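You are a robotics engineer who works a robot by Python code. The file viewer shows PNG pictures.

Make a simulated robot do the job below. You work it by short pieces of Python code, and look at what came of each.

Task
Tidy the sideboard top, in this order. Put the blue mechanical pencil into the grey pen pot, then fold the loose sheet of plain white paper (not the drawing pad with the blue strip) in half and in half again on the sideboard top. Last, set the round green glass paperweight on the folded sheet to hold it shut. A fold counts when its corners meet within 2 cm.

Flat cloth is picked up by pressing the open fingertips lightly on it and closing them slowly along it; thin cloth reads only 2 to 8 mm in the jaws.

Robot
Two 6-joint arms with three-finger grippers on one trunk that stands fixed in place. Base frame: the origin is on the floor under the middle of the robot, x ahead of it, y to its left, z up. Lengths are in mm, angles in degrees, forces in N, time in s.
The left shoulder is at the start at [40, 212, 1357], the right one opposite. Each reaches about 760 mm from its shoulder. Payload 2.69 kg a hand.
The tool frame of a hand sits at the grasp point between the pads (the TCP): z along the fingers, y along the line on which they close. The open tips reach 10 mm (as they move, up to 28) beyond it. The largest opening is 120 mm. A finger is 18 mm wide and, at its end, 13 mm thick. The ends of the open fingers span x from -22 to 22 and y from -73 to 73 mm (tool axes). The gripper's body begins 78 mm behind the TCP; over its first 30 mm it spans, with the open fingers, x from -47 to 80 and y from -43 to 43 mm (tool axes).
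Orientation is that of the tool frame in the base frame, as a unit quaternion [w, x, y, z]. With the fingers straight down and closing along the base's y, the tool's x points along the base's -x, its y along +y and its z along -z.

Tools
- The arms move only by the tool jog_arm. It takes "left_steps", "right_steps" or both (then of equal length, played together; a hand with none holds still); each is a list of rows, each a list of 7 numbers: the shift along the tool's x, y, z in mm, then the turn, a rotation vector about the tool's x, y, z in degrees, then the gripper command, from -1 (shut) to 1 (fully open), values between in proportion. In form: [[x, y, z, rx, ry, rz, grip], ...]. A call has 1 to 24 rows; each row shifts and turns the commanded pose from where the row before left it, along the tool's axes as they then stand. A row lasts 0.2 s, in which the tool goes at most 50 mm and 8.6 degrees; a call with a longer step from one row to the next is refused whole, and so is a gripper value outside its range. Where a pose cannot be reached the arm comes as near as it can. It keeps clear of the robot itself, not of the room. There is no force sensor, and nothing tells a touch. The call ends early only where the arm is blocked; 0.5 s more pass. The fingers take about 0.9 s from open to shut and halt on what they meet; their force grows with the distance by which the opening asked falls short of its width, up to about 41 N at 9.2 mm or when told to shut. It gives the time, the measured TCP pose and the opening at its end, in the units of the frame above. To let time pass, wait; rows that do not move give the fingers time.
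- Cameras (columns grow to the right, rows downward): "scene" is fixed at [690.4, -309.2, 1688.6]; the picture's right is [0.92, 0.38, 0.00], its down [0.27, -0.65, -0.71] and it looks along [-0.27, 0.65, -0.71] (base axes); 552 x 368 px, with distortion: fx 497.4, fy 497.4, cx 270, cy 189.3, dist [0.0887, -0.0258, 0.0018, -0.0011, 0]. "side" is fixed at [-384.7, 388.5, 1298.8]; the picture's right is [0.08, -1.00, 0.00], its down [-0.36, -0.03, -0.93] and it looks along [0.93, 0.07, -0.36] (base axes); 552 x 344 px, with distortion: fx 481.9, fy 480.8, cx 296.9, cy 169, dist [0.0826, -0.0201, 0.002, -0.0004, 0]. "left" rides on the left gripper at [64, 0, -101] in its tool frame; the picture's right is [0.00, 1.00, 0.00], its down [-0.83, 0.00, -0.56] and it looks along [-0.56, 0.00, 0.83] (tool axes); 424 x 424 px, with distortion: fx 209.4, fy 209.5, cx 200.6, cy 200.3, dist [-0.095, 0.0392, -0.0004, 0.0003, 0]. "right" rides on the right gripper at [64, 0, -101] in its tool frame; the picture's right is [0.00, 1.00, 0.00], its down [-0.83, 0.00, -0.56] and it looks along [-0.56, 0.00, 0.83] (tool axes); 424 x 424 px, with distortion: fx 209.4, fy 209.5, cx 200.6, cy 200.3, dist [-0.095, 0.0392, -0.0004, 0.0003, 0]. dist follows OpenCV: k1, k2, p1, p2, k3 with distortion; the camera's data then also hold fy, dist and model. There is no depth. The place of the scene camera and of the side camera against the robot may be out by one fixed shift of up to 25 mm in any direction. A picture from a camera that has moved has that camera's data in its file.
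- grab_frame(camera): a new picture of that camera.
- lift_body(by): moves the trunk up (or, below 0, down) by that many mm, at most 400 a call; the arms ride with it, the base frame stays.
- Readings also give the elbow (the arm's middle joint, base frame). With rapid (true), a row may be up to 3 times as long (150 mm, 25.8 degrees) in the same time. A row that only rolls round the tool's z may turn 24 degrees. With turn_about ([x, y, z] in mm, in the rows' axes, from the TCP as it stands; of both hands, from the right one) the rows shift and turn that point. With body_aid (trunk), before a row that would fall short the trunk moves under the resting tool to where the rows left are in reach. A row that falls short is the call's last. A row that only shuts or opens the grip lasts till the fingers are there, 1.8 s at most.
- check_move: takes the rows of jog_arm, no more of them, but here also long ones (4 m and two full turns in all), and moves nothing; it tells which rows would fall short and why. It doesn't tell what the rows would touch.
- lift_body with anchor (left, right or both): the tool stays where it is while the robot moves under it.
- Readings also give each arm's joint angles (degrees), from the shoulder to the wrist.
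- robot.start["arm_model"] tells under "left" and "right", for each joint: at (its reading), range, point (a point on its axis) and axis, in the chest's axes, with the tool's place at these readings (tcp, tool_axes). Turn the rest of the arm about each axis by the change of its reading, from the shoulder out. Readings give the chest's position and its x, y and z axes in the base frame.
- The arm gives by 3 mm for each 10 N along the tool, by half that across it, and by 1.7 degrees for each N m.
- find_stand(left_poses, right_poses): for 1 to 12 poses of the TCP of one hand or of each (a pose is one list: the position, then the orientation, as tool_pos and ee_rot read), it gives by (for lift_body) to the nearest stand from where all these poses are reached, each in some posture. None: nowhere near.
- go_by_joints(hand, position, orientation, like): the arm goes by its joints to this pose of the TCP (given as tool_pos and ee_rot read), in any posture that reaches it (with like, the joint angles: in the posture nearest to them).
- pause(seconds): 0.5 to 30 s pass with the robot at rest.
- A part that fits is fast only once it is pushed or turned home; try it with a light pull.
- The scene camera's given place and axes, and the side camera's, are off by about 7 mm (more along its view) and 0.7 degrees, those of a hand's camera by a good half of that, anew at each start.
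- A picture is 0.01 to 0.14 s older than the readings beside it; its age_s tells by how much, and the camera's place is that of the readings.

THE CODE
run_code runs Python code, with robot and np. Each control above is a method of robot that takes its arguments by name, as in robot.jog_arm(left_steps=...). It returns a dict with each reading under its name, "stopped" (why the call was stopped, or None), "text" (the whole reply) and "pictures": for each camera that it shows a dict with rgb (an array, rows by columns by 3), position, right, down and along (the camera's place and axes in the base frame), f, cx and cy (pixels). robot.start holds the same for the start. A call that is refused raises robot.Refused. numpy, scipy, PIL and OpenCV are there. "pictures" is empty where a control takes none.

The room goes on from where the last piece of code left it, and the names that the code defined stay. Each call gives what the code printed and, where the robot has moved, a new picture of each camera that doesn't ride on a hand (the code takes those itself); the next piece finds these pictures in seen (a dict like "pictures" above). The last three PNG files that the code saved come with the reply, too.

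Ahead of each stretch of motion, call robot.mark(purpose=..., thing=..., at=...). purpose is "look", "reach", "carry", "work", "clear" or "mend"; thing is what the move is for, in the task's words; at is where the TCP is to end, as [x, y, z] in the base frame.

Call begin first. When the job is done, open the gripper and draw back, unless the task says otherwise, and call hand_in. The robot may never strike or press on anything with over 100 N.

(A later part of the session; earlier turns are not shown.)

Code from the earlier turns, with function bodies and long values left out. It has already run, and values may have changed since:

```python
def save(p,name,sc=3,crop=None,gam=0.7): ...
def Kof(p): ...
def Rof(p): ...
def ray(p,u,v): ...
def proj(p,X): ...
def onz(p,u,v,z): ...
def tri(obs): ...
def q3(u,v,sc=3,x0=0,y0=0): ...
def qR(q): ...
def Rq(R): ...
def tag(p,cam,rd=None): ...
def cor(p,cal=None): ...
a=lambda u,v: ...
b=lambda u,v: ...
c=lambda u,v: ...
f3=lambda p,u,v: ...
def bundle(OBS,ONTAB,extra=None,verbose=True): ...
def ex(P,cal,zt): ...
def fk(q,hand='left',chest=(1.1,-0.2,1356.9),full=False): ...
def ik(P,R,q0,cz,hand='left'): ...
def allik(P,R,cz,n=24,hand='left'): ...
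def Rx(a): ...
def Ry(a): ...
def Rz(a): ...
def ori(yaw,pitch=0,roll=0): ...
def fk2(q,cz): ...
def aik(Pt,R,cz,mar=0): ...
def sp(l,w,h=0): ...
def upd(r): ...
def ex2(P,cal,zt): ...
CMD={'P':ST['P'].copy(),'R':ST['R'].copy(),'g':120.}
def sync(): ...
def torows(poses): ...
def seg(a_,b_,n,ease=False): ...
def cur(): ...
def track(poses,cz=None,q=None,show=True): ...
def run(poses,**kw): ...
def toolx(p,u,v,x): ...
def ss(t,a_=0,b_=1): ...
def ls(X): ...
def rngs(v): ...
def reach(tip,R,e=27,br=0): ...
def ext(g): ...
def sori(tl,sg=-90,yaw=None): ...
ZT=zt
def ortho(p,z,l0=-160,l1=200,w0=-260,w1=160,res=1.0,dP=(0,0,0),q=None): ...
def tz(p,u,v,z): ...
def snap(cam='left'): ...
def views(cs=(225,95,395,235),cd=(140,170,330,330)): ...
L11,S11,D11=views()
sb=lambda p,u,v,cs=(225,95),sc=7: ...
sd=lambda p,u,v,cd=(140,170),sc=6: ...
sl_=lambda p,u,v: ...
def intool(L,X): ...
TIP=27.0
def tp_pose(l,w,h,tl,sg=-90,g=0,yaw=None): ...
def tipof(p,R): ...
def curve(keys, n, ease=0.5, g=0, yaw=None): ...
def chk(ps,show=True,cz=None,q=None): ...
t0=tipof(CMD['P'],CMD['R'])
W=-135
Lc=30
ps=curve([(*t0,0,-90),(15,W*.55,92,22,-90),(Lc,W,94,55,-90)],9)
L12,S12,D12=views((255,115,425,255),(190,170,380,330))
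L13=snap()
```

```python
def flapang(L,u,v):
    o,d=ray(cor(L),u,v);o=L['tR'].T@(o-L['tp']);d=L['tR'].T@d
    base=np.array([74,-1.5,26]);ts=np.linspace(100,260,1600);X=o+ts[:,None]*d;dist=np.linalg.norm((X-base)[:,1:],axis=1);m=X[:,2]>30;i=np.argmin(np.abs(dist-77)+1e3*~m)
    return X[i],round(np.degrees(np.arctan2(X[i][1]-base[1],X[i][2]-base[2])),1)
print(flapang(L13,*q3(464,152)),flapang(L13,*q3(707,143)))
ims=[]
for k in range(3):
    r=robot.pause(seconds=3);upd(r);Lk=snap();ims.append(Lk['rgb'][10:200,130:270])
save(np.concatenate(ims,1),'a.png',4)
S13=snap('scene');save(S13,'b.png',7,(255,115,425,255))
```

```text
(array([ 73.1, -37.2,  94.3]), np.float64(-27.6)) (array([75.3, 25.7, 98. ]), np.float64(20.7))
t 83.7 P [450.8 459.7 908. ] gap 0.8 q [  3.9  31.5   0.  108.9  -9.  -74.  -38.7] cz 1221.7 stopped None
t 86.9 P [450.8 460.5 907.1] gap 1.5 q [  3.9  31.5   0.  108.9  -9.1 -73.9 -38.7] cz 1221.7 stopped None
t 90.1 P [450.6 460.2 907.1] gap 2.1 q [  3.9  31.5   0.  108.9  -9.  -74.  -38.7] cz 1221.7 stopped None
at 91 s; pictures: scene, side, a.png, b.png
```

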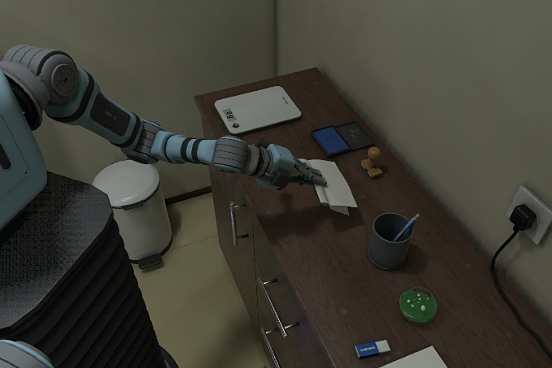

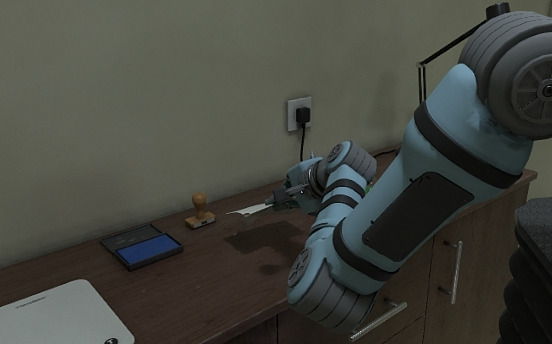

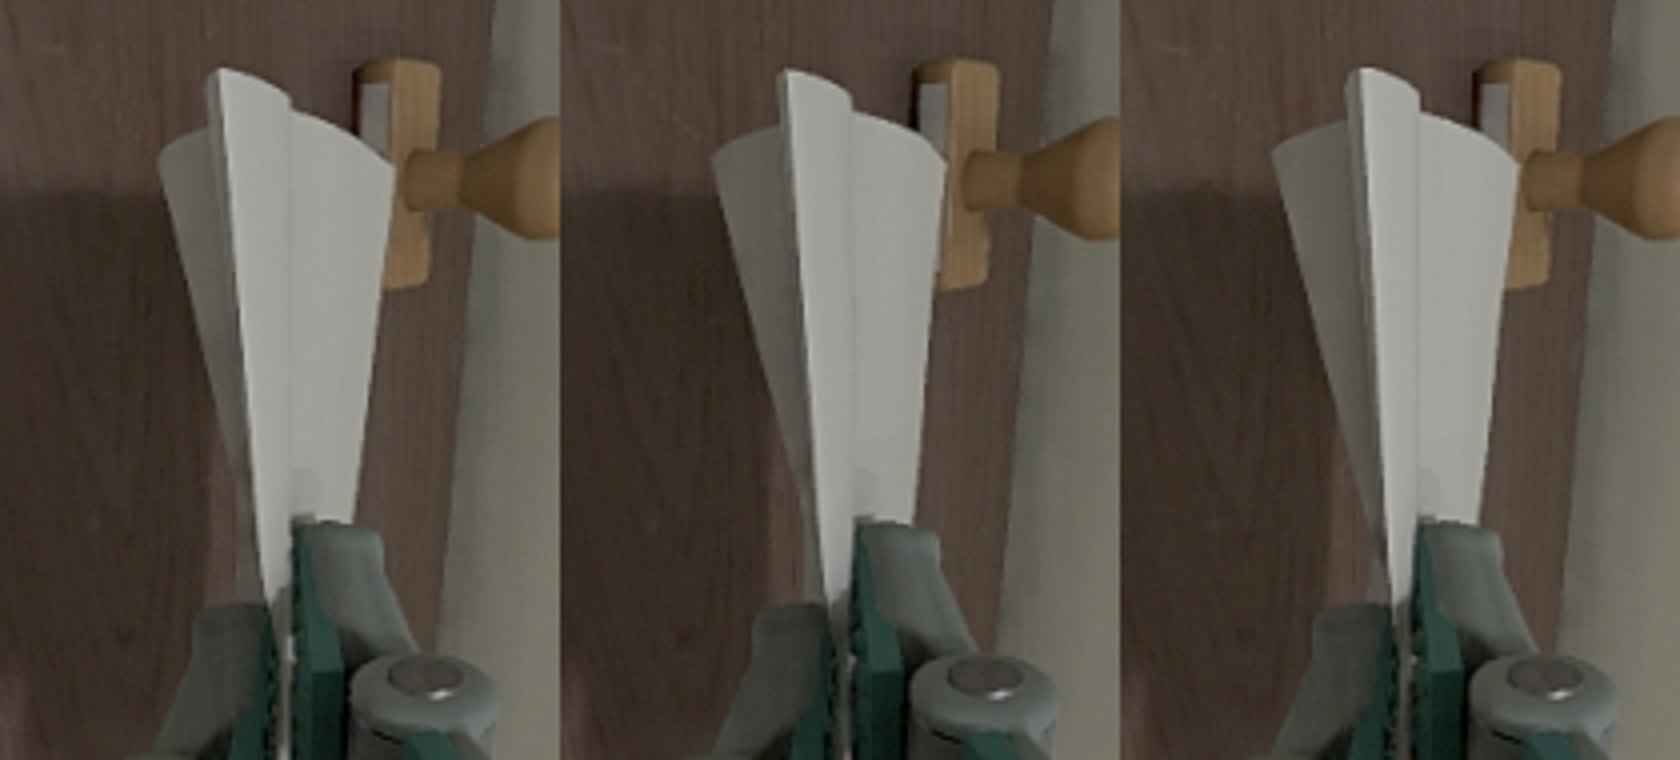

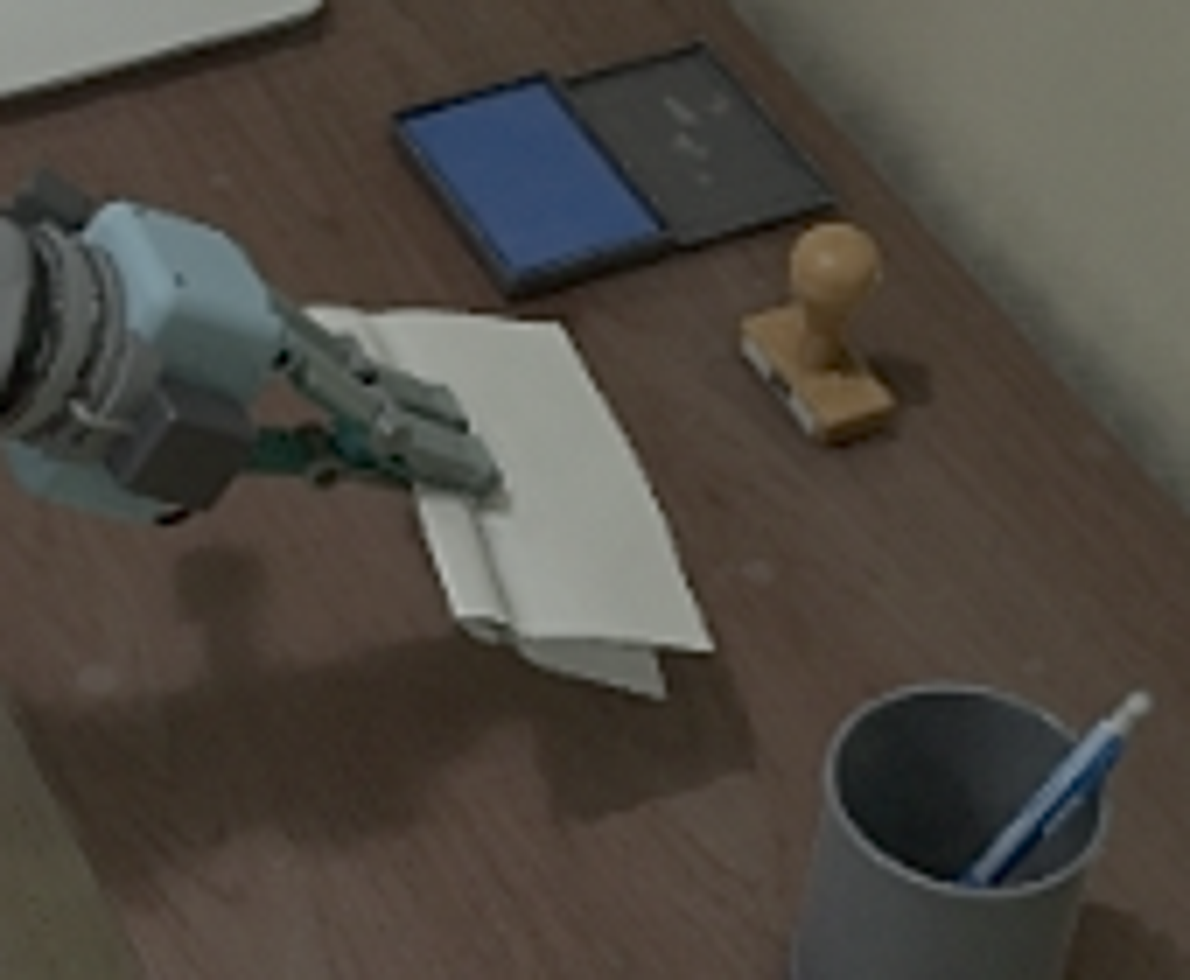

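```python
ps=curve([(Lc,W,94,55,-90),(Lc-14,W,66,52,-90),(Lc-52,W,30,39,-90),(Lc-78,W,10.5,25,-90)],9);chk(ps,False)
r=run(ps)
L14,S14,D14=views((245,135,415,275),(190,170,380,330))
```

```text
True max step 18.1 5.4
t 96.7 P [402.1 414.  832. ] gap 2.5 q [  6.7  32.1   0.  104.   14.8 -91.1 -43.2] cz 1221.7 stopped None
 err [ 0.6 -0.6 -0.4] [ 0.1 -0.5  0.1]
tp [400.6 413.6 830.2] [ -60.7 -135.1   32.8]
at 97 s; pictures: scene, side, a.png, b.png, c.png
```

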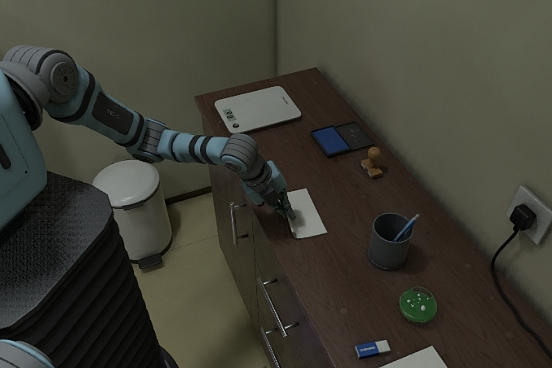

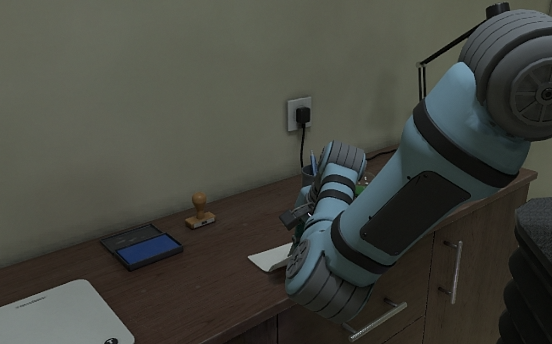

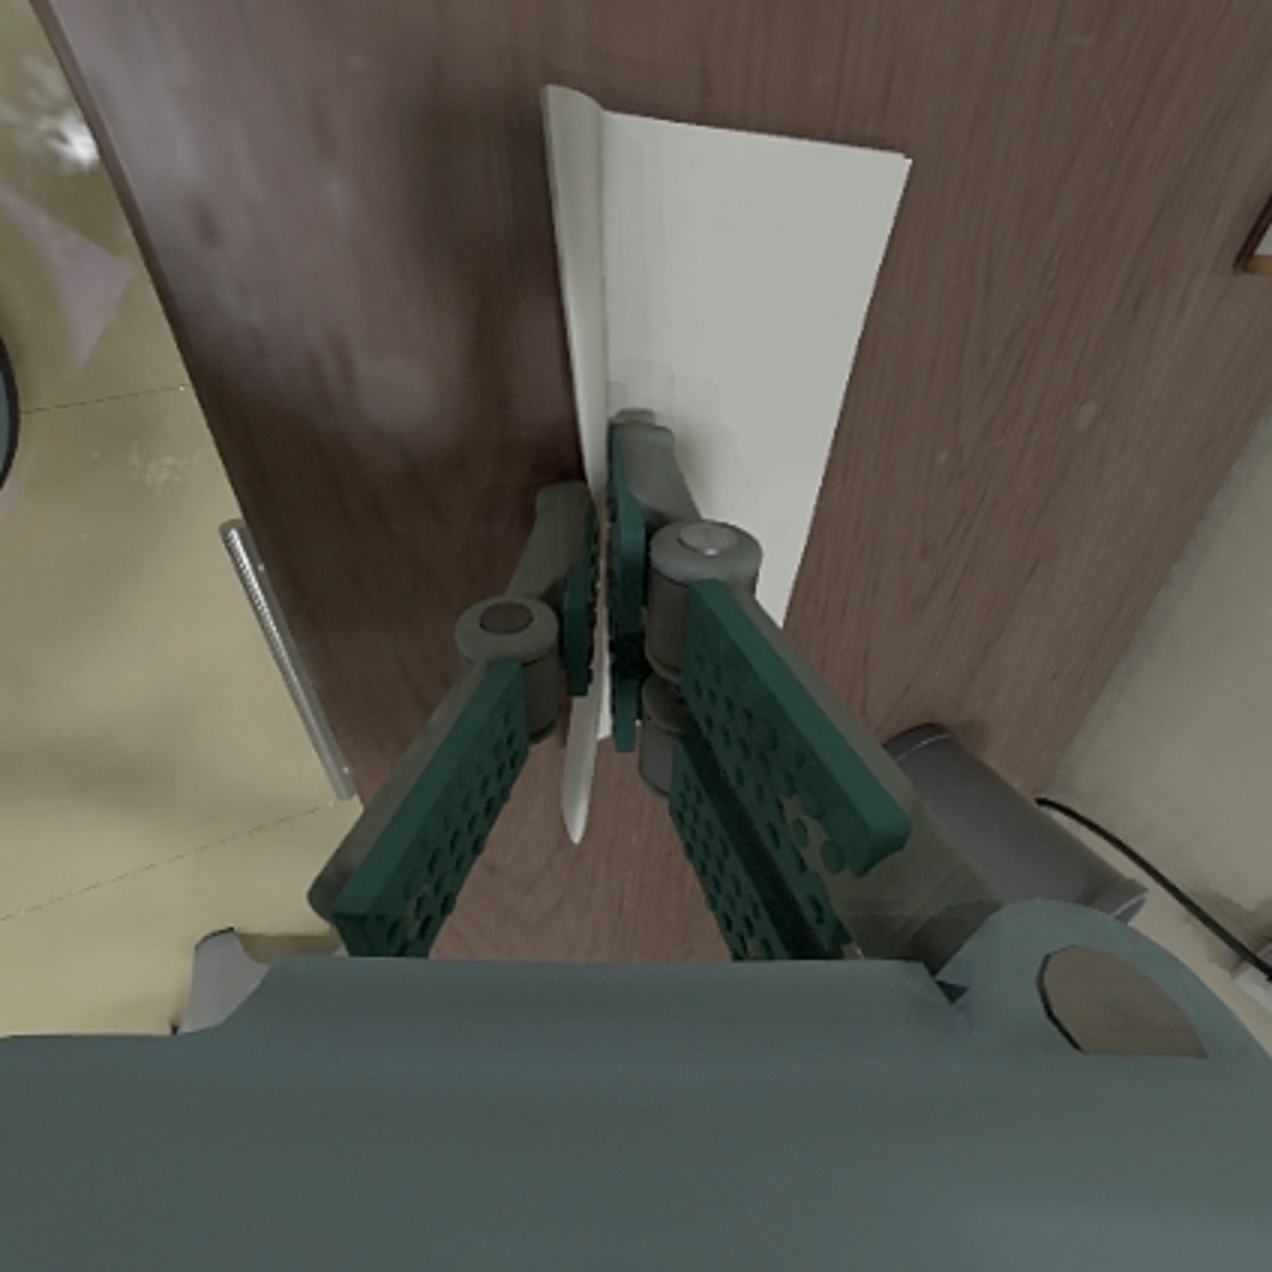

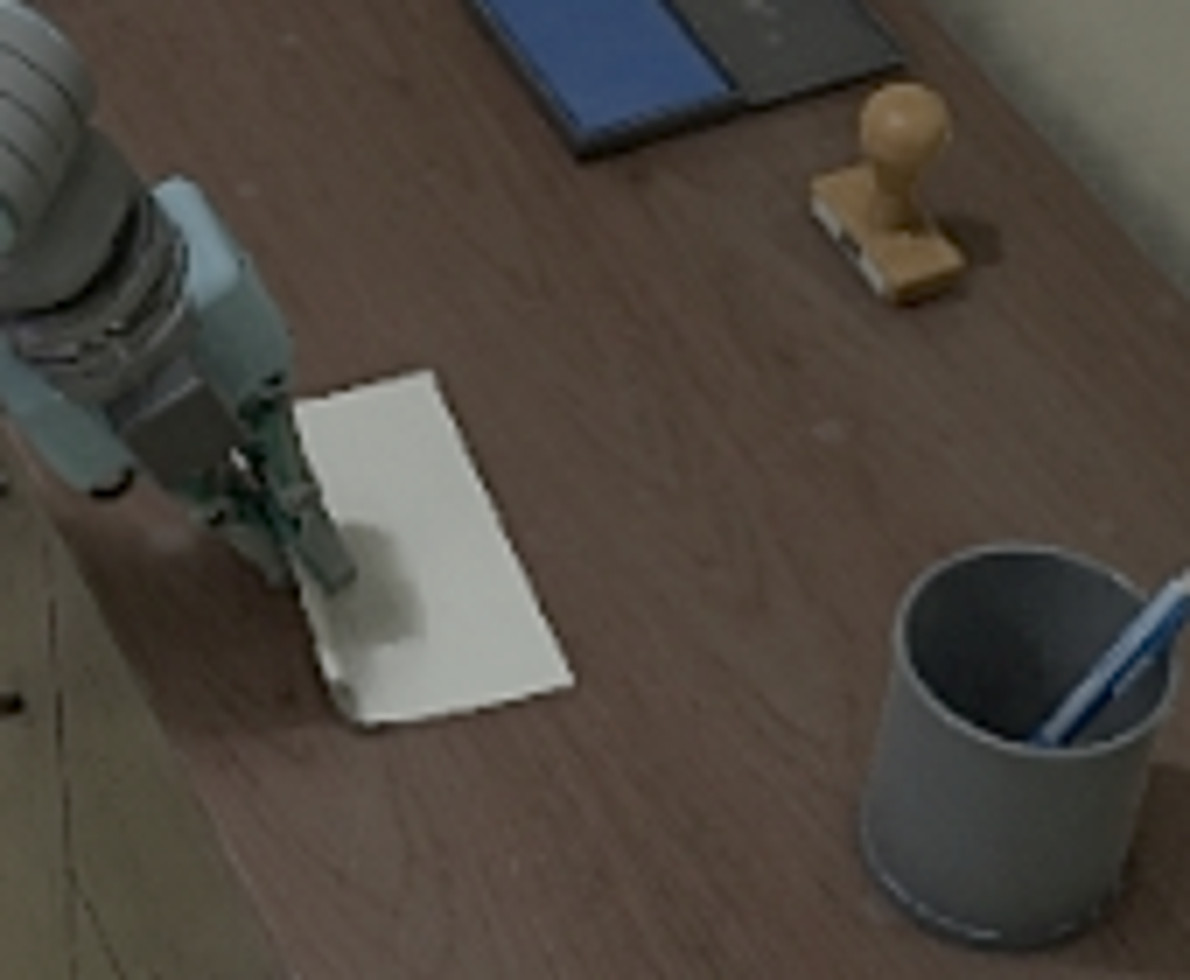

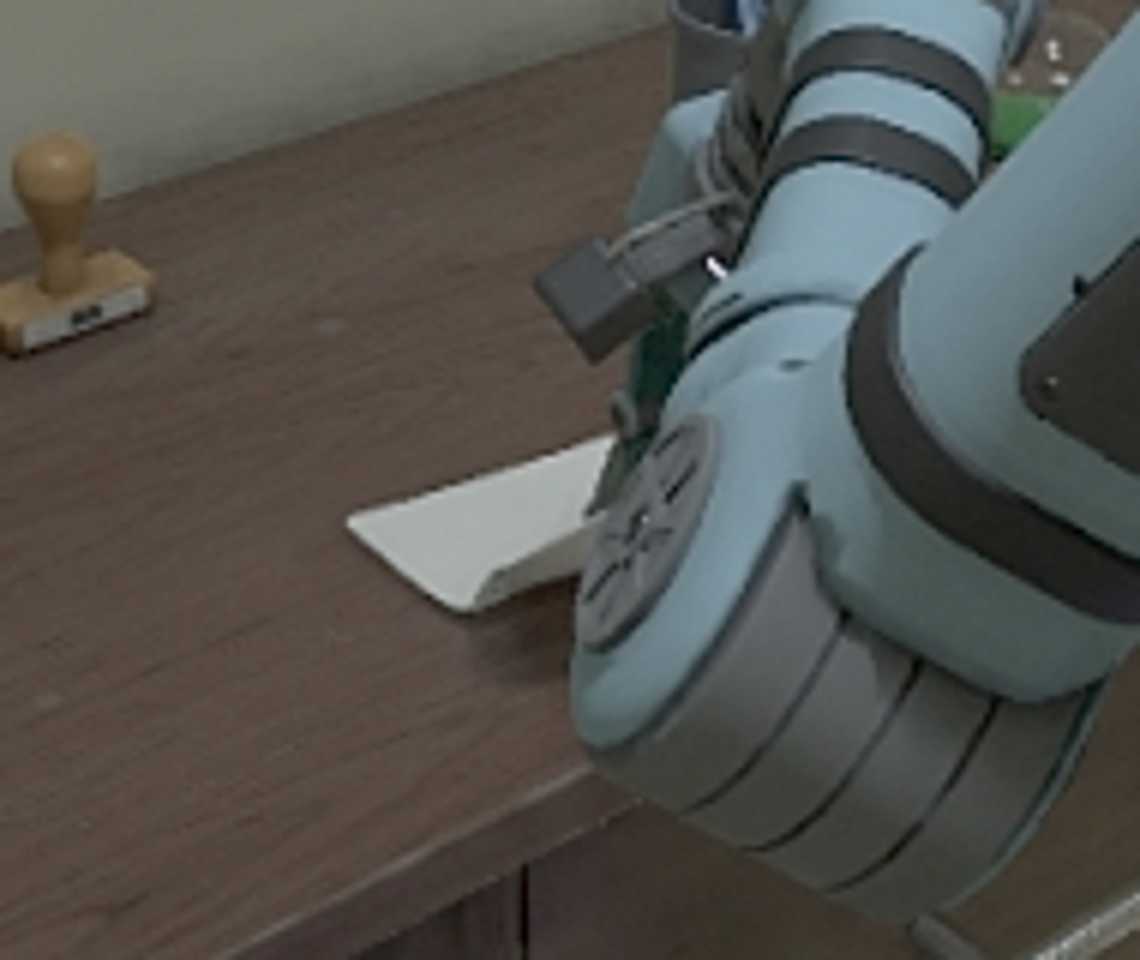

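```python
def rel(lu,hu,g,tl,w):
    R=sori(tl);up=sp(lu,w,hu);return (up-g/2*R[:,1]-ext(g)*R[:,2],R,g)
ps=[rel(-47,hu,g,tl,W) for g,tl,hu in((8,24,13.5),(18,19,15.5),(30,13,15.5),(42,7,15),(52,3,15),(56,1,15))]
chk(ps)
robot.mark(purpose='clear',thing='first fold of the sheet',at=[float(x) for x in ps[-1][0]])
r=run(ps)
L15,S15,D15=views((245,135,415,275),(190,170,380,330))
```

```text
0 [399.8 413.1 834.1] [  7.3  32.5   0.  103.8  16.1 -92.7 -43.5] dq 2 elb z 980
1 [397.7 411.2 836.3] [ 10.2  33.6   0.  101.2  21.  -96.5 -44.5] dq 5 elb z 986
2 [395.2 408.9 836.8] [  13.7   34.3    0.    97.1   26.  -100.3  -46. ] dq 5 elb z 993
3 [392.8 406.7 837.4] [  17.4   34.6    0.    92.1   30.  -103.9  -48. ] dq 5 elb z 1000
4 [390.4 404.6 838. ] [  19.7   34.6    0.    88.6   32.2 -106.3  -49.2] dq 3 elb z 1004
5 [389.6 403.8 838.6] [  21.    34.5    0.    86.6   33.1 -107.4  -50. ] dq 2 elb z 1006
True max step 3.6 6.0
t 98.7 P [390.1 404.9 838.7] gap 55.9 q [  20.8   34.7    0.    86.9   33.8 -106.9  -49.5] cz 1221.7 stopped None
 err [0.5 1.1 0.1] [-0.4 -0.4  0.2]
tp [388.1 401.9 837.1] [ -77.9 -135.5   39.7]
at 99 s; pictures: scene, side, a.png, b.png, c.png
```

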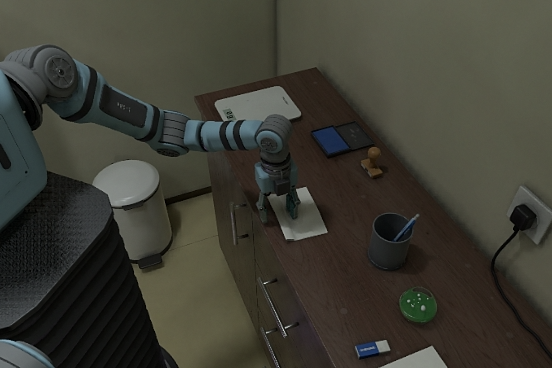

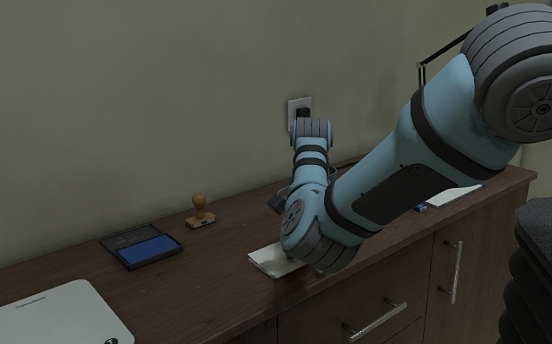

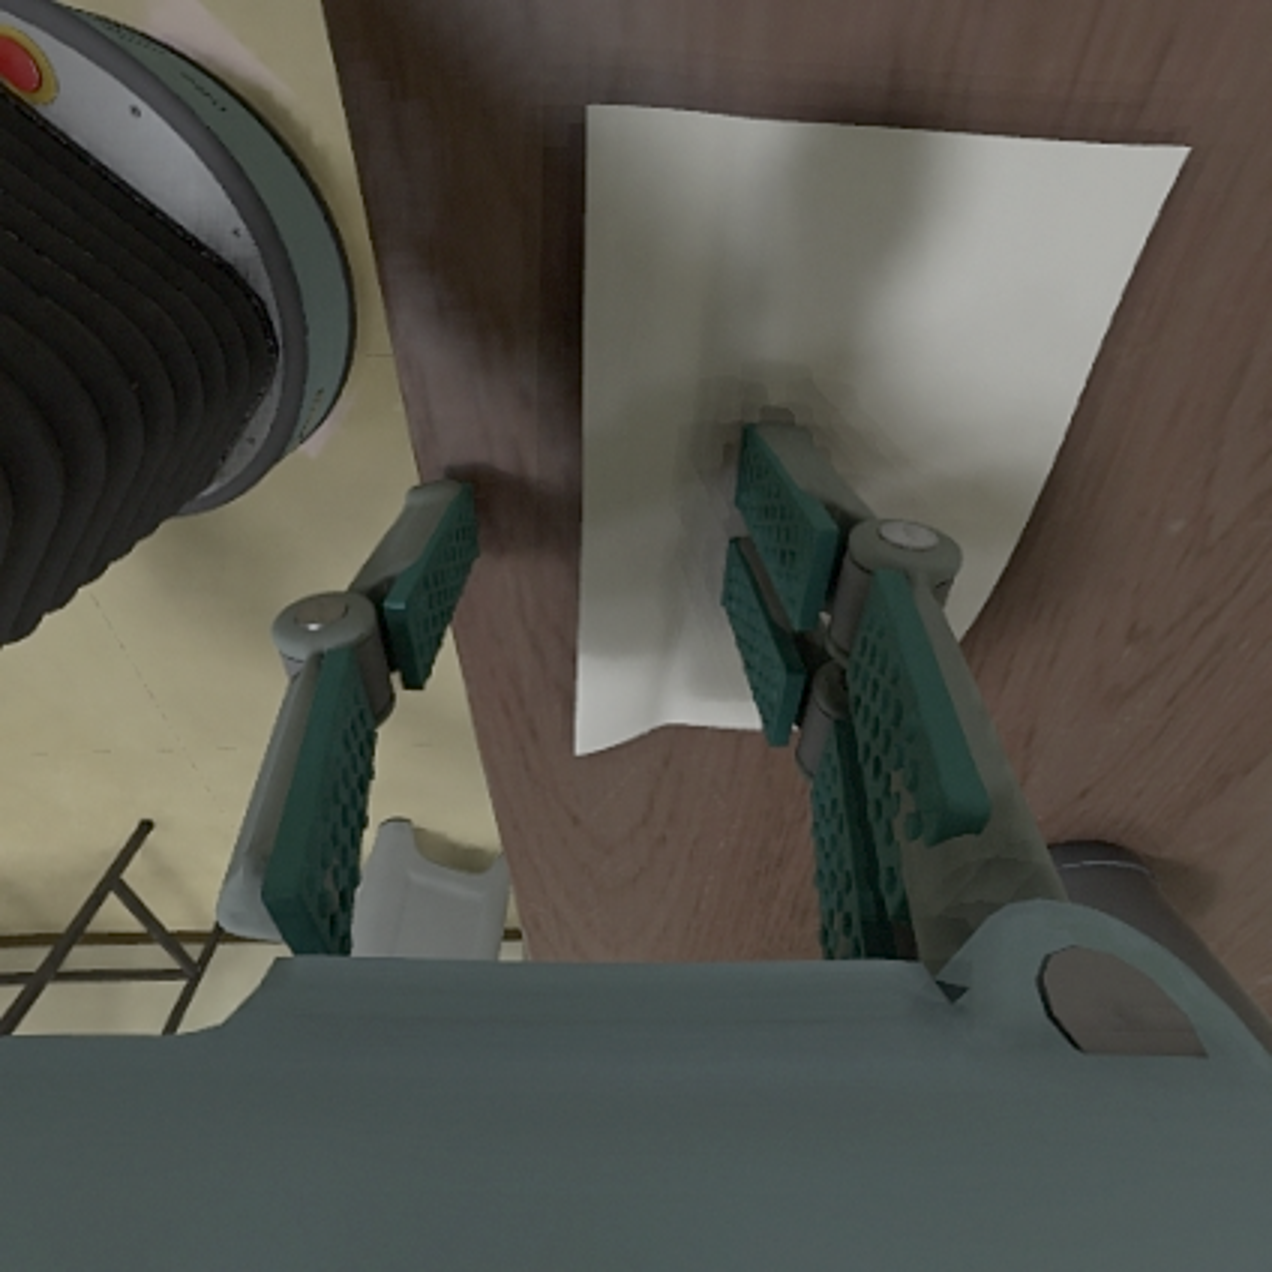

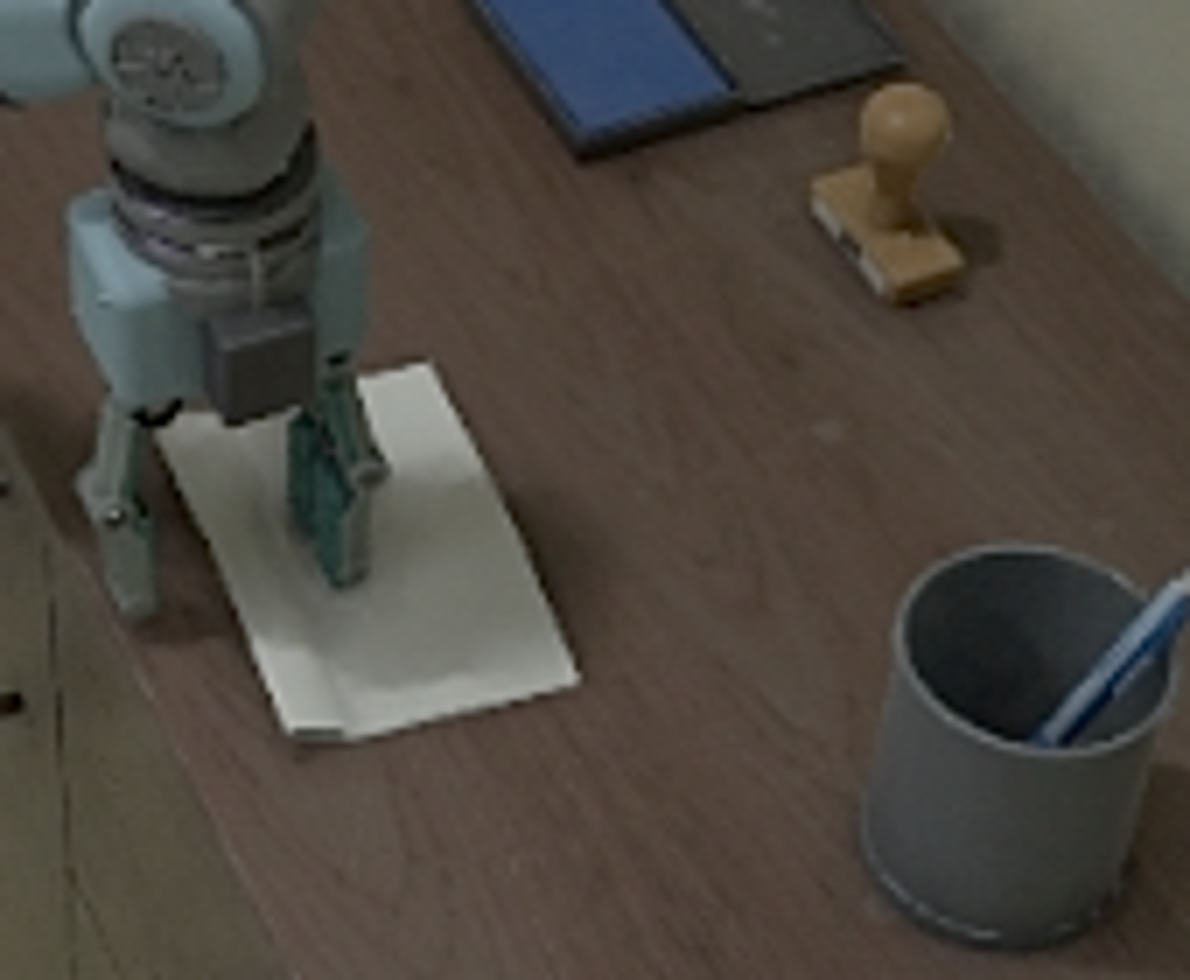

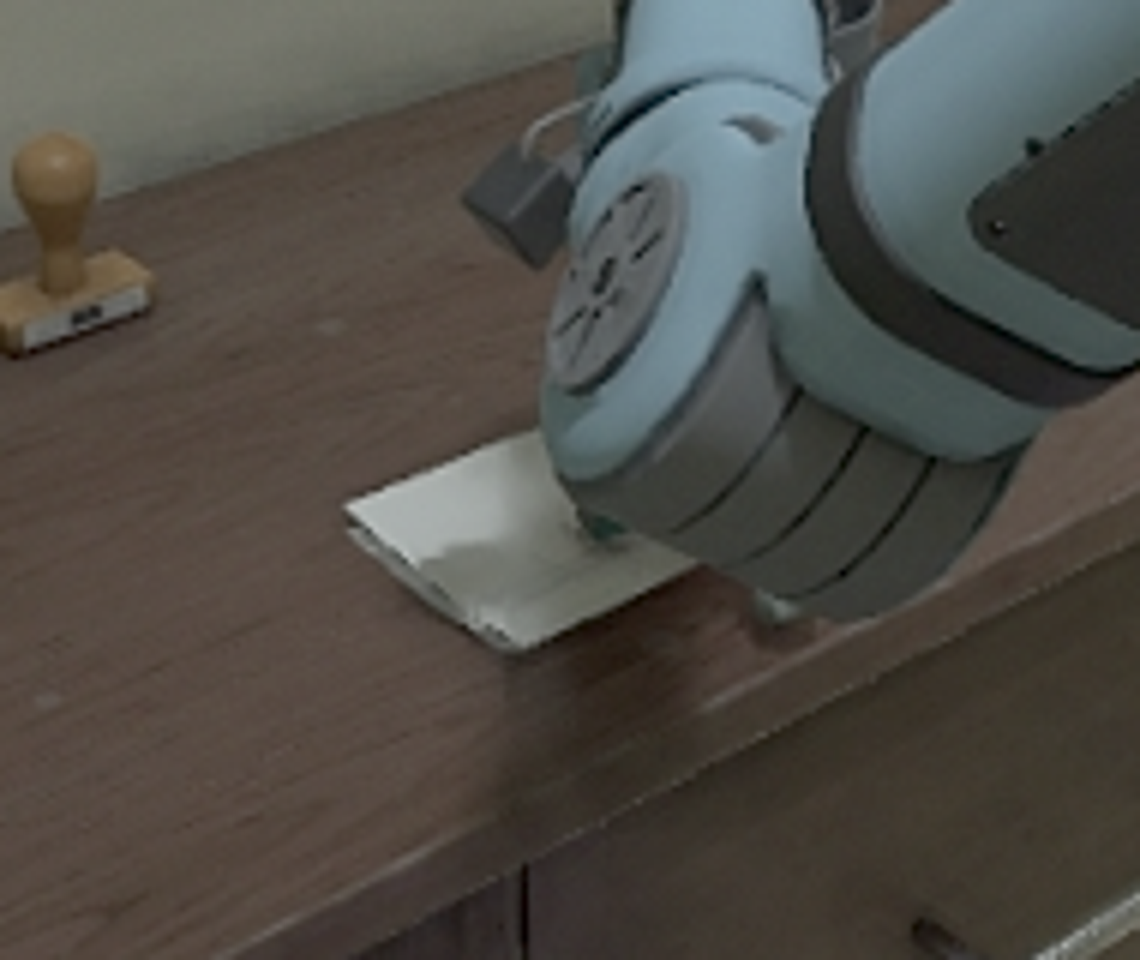

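```python
L16,S16,D16=views((245,135,415,275),(190,170,380,330))
```

```text
tp [388.1 401.9 837.1] [ -77.9 -135.5   39.7]
at 99 s; pictures: a.png, b.png, c.png
```

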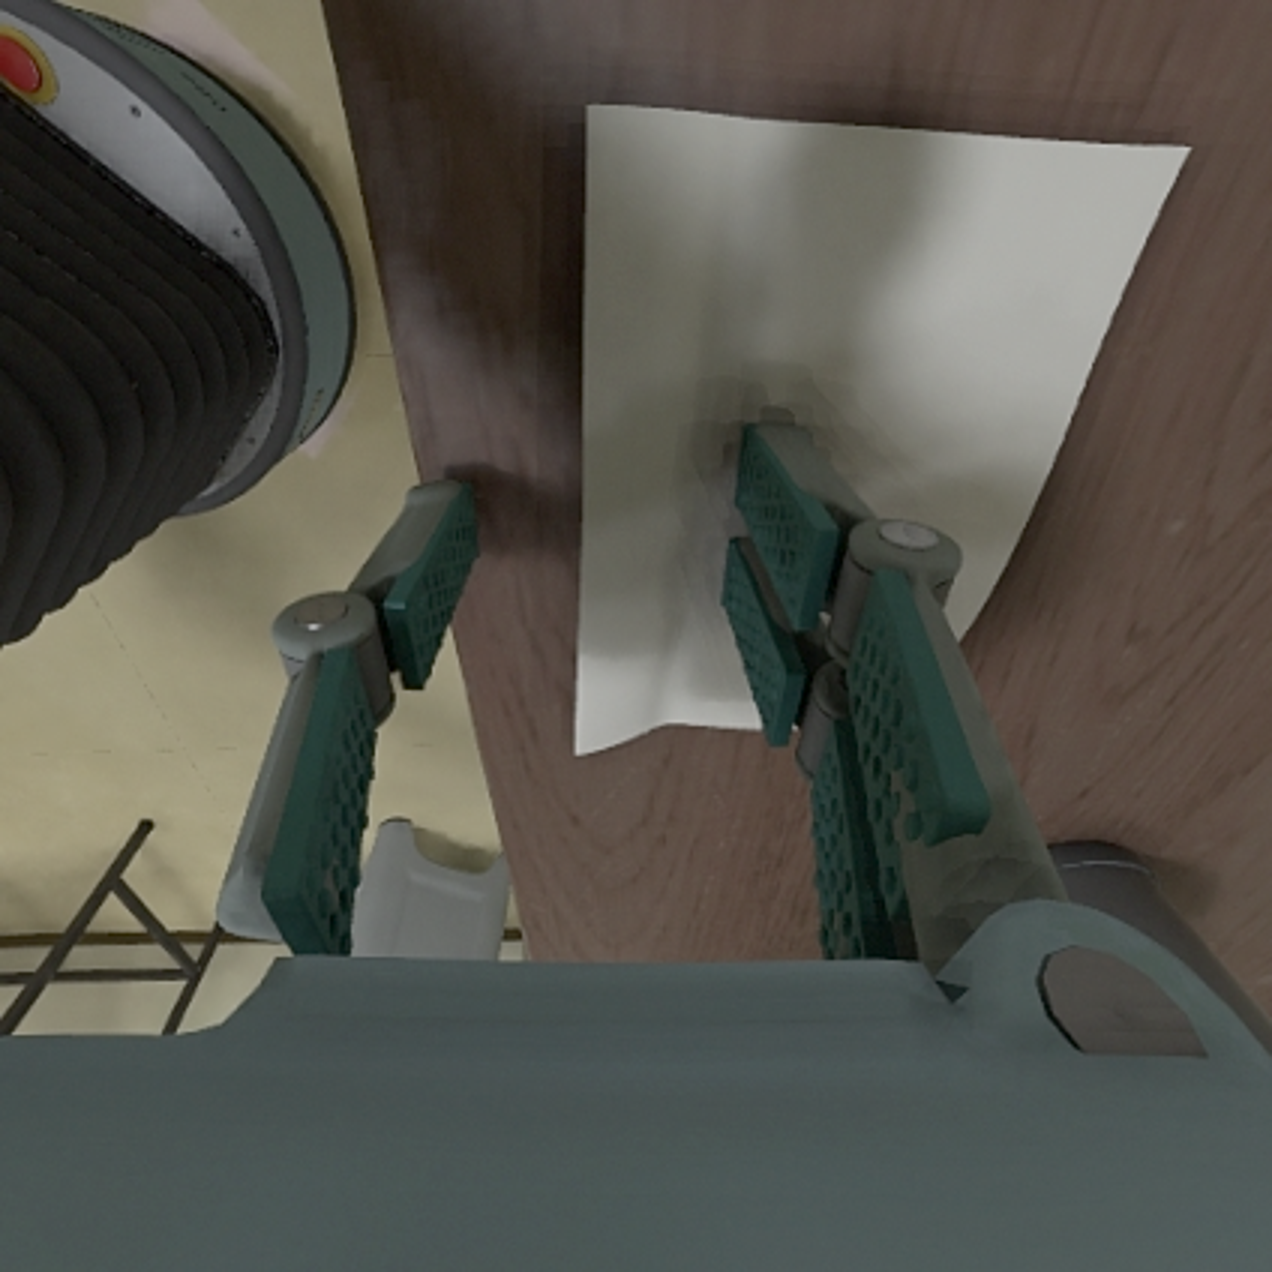

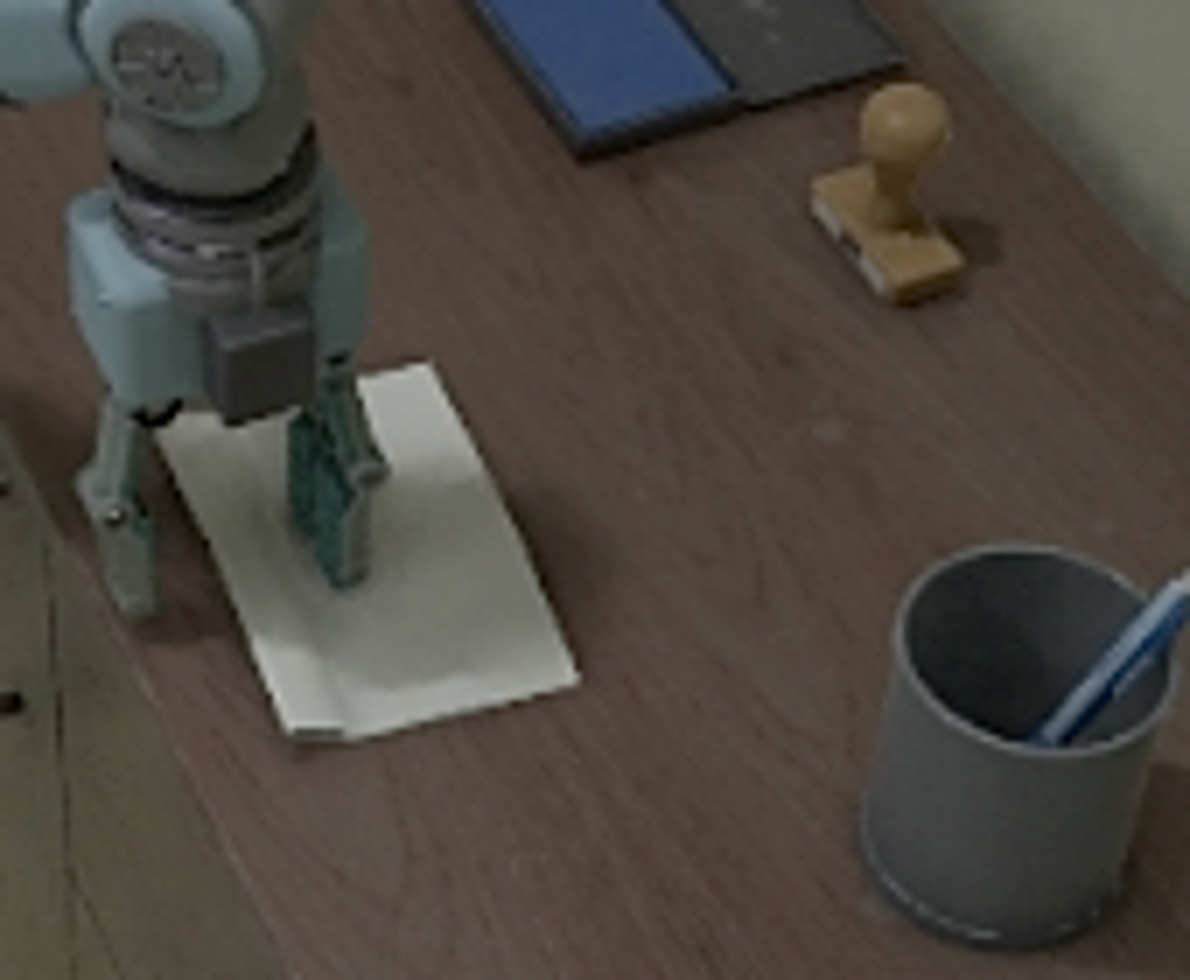

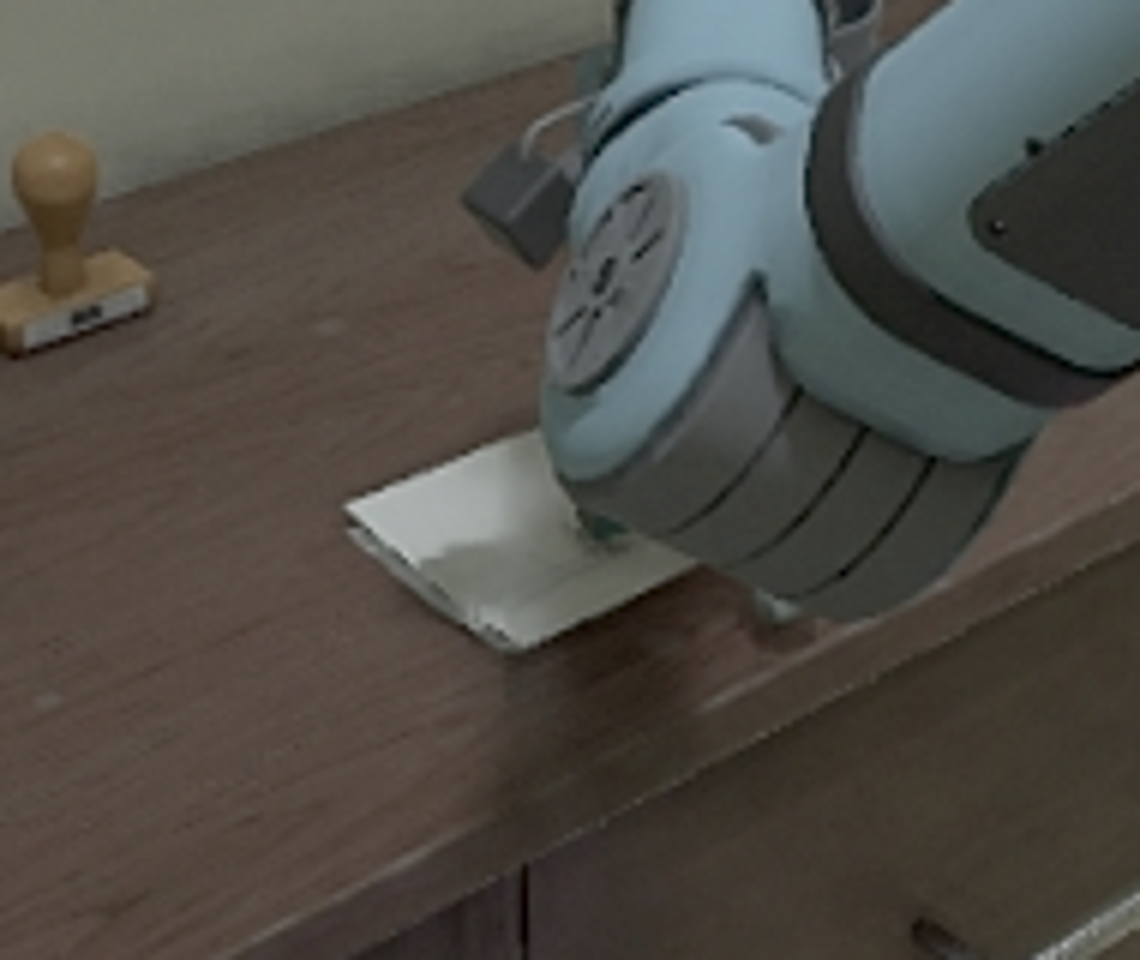

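```python
cs=(245,135);cd=(190,170)
for n,o in {'creaseL':[sb(S16,152,428,cs),sd(D16,520,650,cd),sl_(L16,587,104)],'creaseR':[sb(S16,290,735,cs),sl_(L16,577,756)],'topL':[sb(S16,428,361,cs),sd(D16,343,508,cd),sl_(L16,1191,148)]}.items():
    X,e=tri(o);print(n,ls(X),e)
print(ls(onz(cor(S16),*q3(581,682,7,*cs),ZT+8)))
t0=tipof(CMD['P'],CMD['R']);print(t0)
ps=curve([(*t0,1,-90,56),(t0[0]+3,W,30,0,-90,58),(-58,W,46,0,-62,60),(-36,W,50,0,0,62)],14,.3);chk(ps)
```

```text
creaseL [-79.1 -60.   10.5] [1.1, 1.6, 1.5]
creaseR [ -84.  -209.7   13.7] [0.6, 0.6]
topL [ 24.8 -63.7   9.1] [0.7, 0.6, 1.0]
[  15.5 -217.3    8. ]
[ -75.  -135.    14.1]
0 [392.7 406.6 855.7] [  23.6   35.4    0.    86.2   34.6 -110.5  -50. ] dq 4 elb z 1014
1 [395.2 408.9 861.5] [  24.6   35.7    0.    85.8   34.7 -111.2  -47.4] dq 3 elb z 1017
2 [397.7 411.2 866. ] [  25.6   35.9    0.    85.2   34.7 -111.6  -41. ] dq 6 elb z 1019
3 [400.1 413.4 868.9] [  26.4   35.9    0.    84.4   34.5 -111.9  -32.4] dq 9 elb z 1021
4 [402.5 415.5 870.4] [  27.2   35.9    0.    83.5   34.2 -111.8  -24.2] dq 8 elb z 1023
5 [404.8 417.6 871.3] [  27.9   35.9    0.    82.5   33.9 -111.7  -17.2] dq 7 elb z 1025
6 [407.1 419.7 872.1] [  28.6   35.8    0.    81.5   33.5 -111.6  -10.1] dq 7 elb z 1026
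7 [409.4 421.8 872.8] [  29.2   35.7    0.    80.5   33.2 -111.4   -3. ] dq 7 elb z 1028
8 [411.5 423.7 873.4] [  29.9   35.7    0.    79.5   32.8 -111.2    4. ] dq 7 elb z 1029
9 [413.4 425.4 873.8] [  30.5   35.6    0.    78.6   32.5 -111.    10.8] dq 7 elb z 1030
10 [415.1 427.  874.1] [  31.    35.5    0.    77.8   32.2 -110.8   17.2] dq 6 elb z 1031
11 [416.6 428.3 874.3] [  31.4   35.5    0.    77.1   31.9 -110.6   23.3] dq 6 elb z 1032
12 [417.8 429.4 874.4] [  31.8   35.4    0.    76.4   31.7 -110.5   28.8] dq 5 elb z 1033
13 [418.8 430.4 874.4] [  32.1   35.4    0.    75.9   31.5 -110.3   33.6] dq 5 elb z 1034
True max step 17.7 9.1
at 99 s; pictures: none, as the robot has not moved
```

```python
ps=curve([(*t0,1,-90,56),(t0[0]+2,W,28,0,-90,58),(-62,W,43,0,-86,60)],3,.2);chk(ps,False)
robot.mark(purpose='reach',thing='half-folded sheet, for the second fold',at=[float(x) for x in sp(-36,-137,30)])
r=run(ps)
L17,S17,D17=views((245,135,415,275),(190,170,380,330))
```

```text
True max step 11.2 3.0
t 99.8 P [400.5 412.8 867.7] gap 59.2 q [  26.2   35.8    0.    84.7   34.5 -111.6  -47. ] cz 1221.7 stopped None
 err [ 0.9 -0.1  0.3] [-0.1 -0.2  0.2]
tp [399.9 413.3 865.9] [ -61.5 -134.9   68.5]
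at 100 s; pictures: scene, side, a.png, b.png, c.png
```

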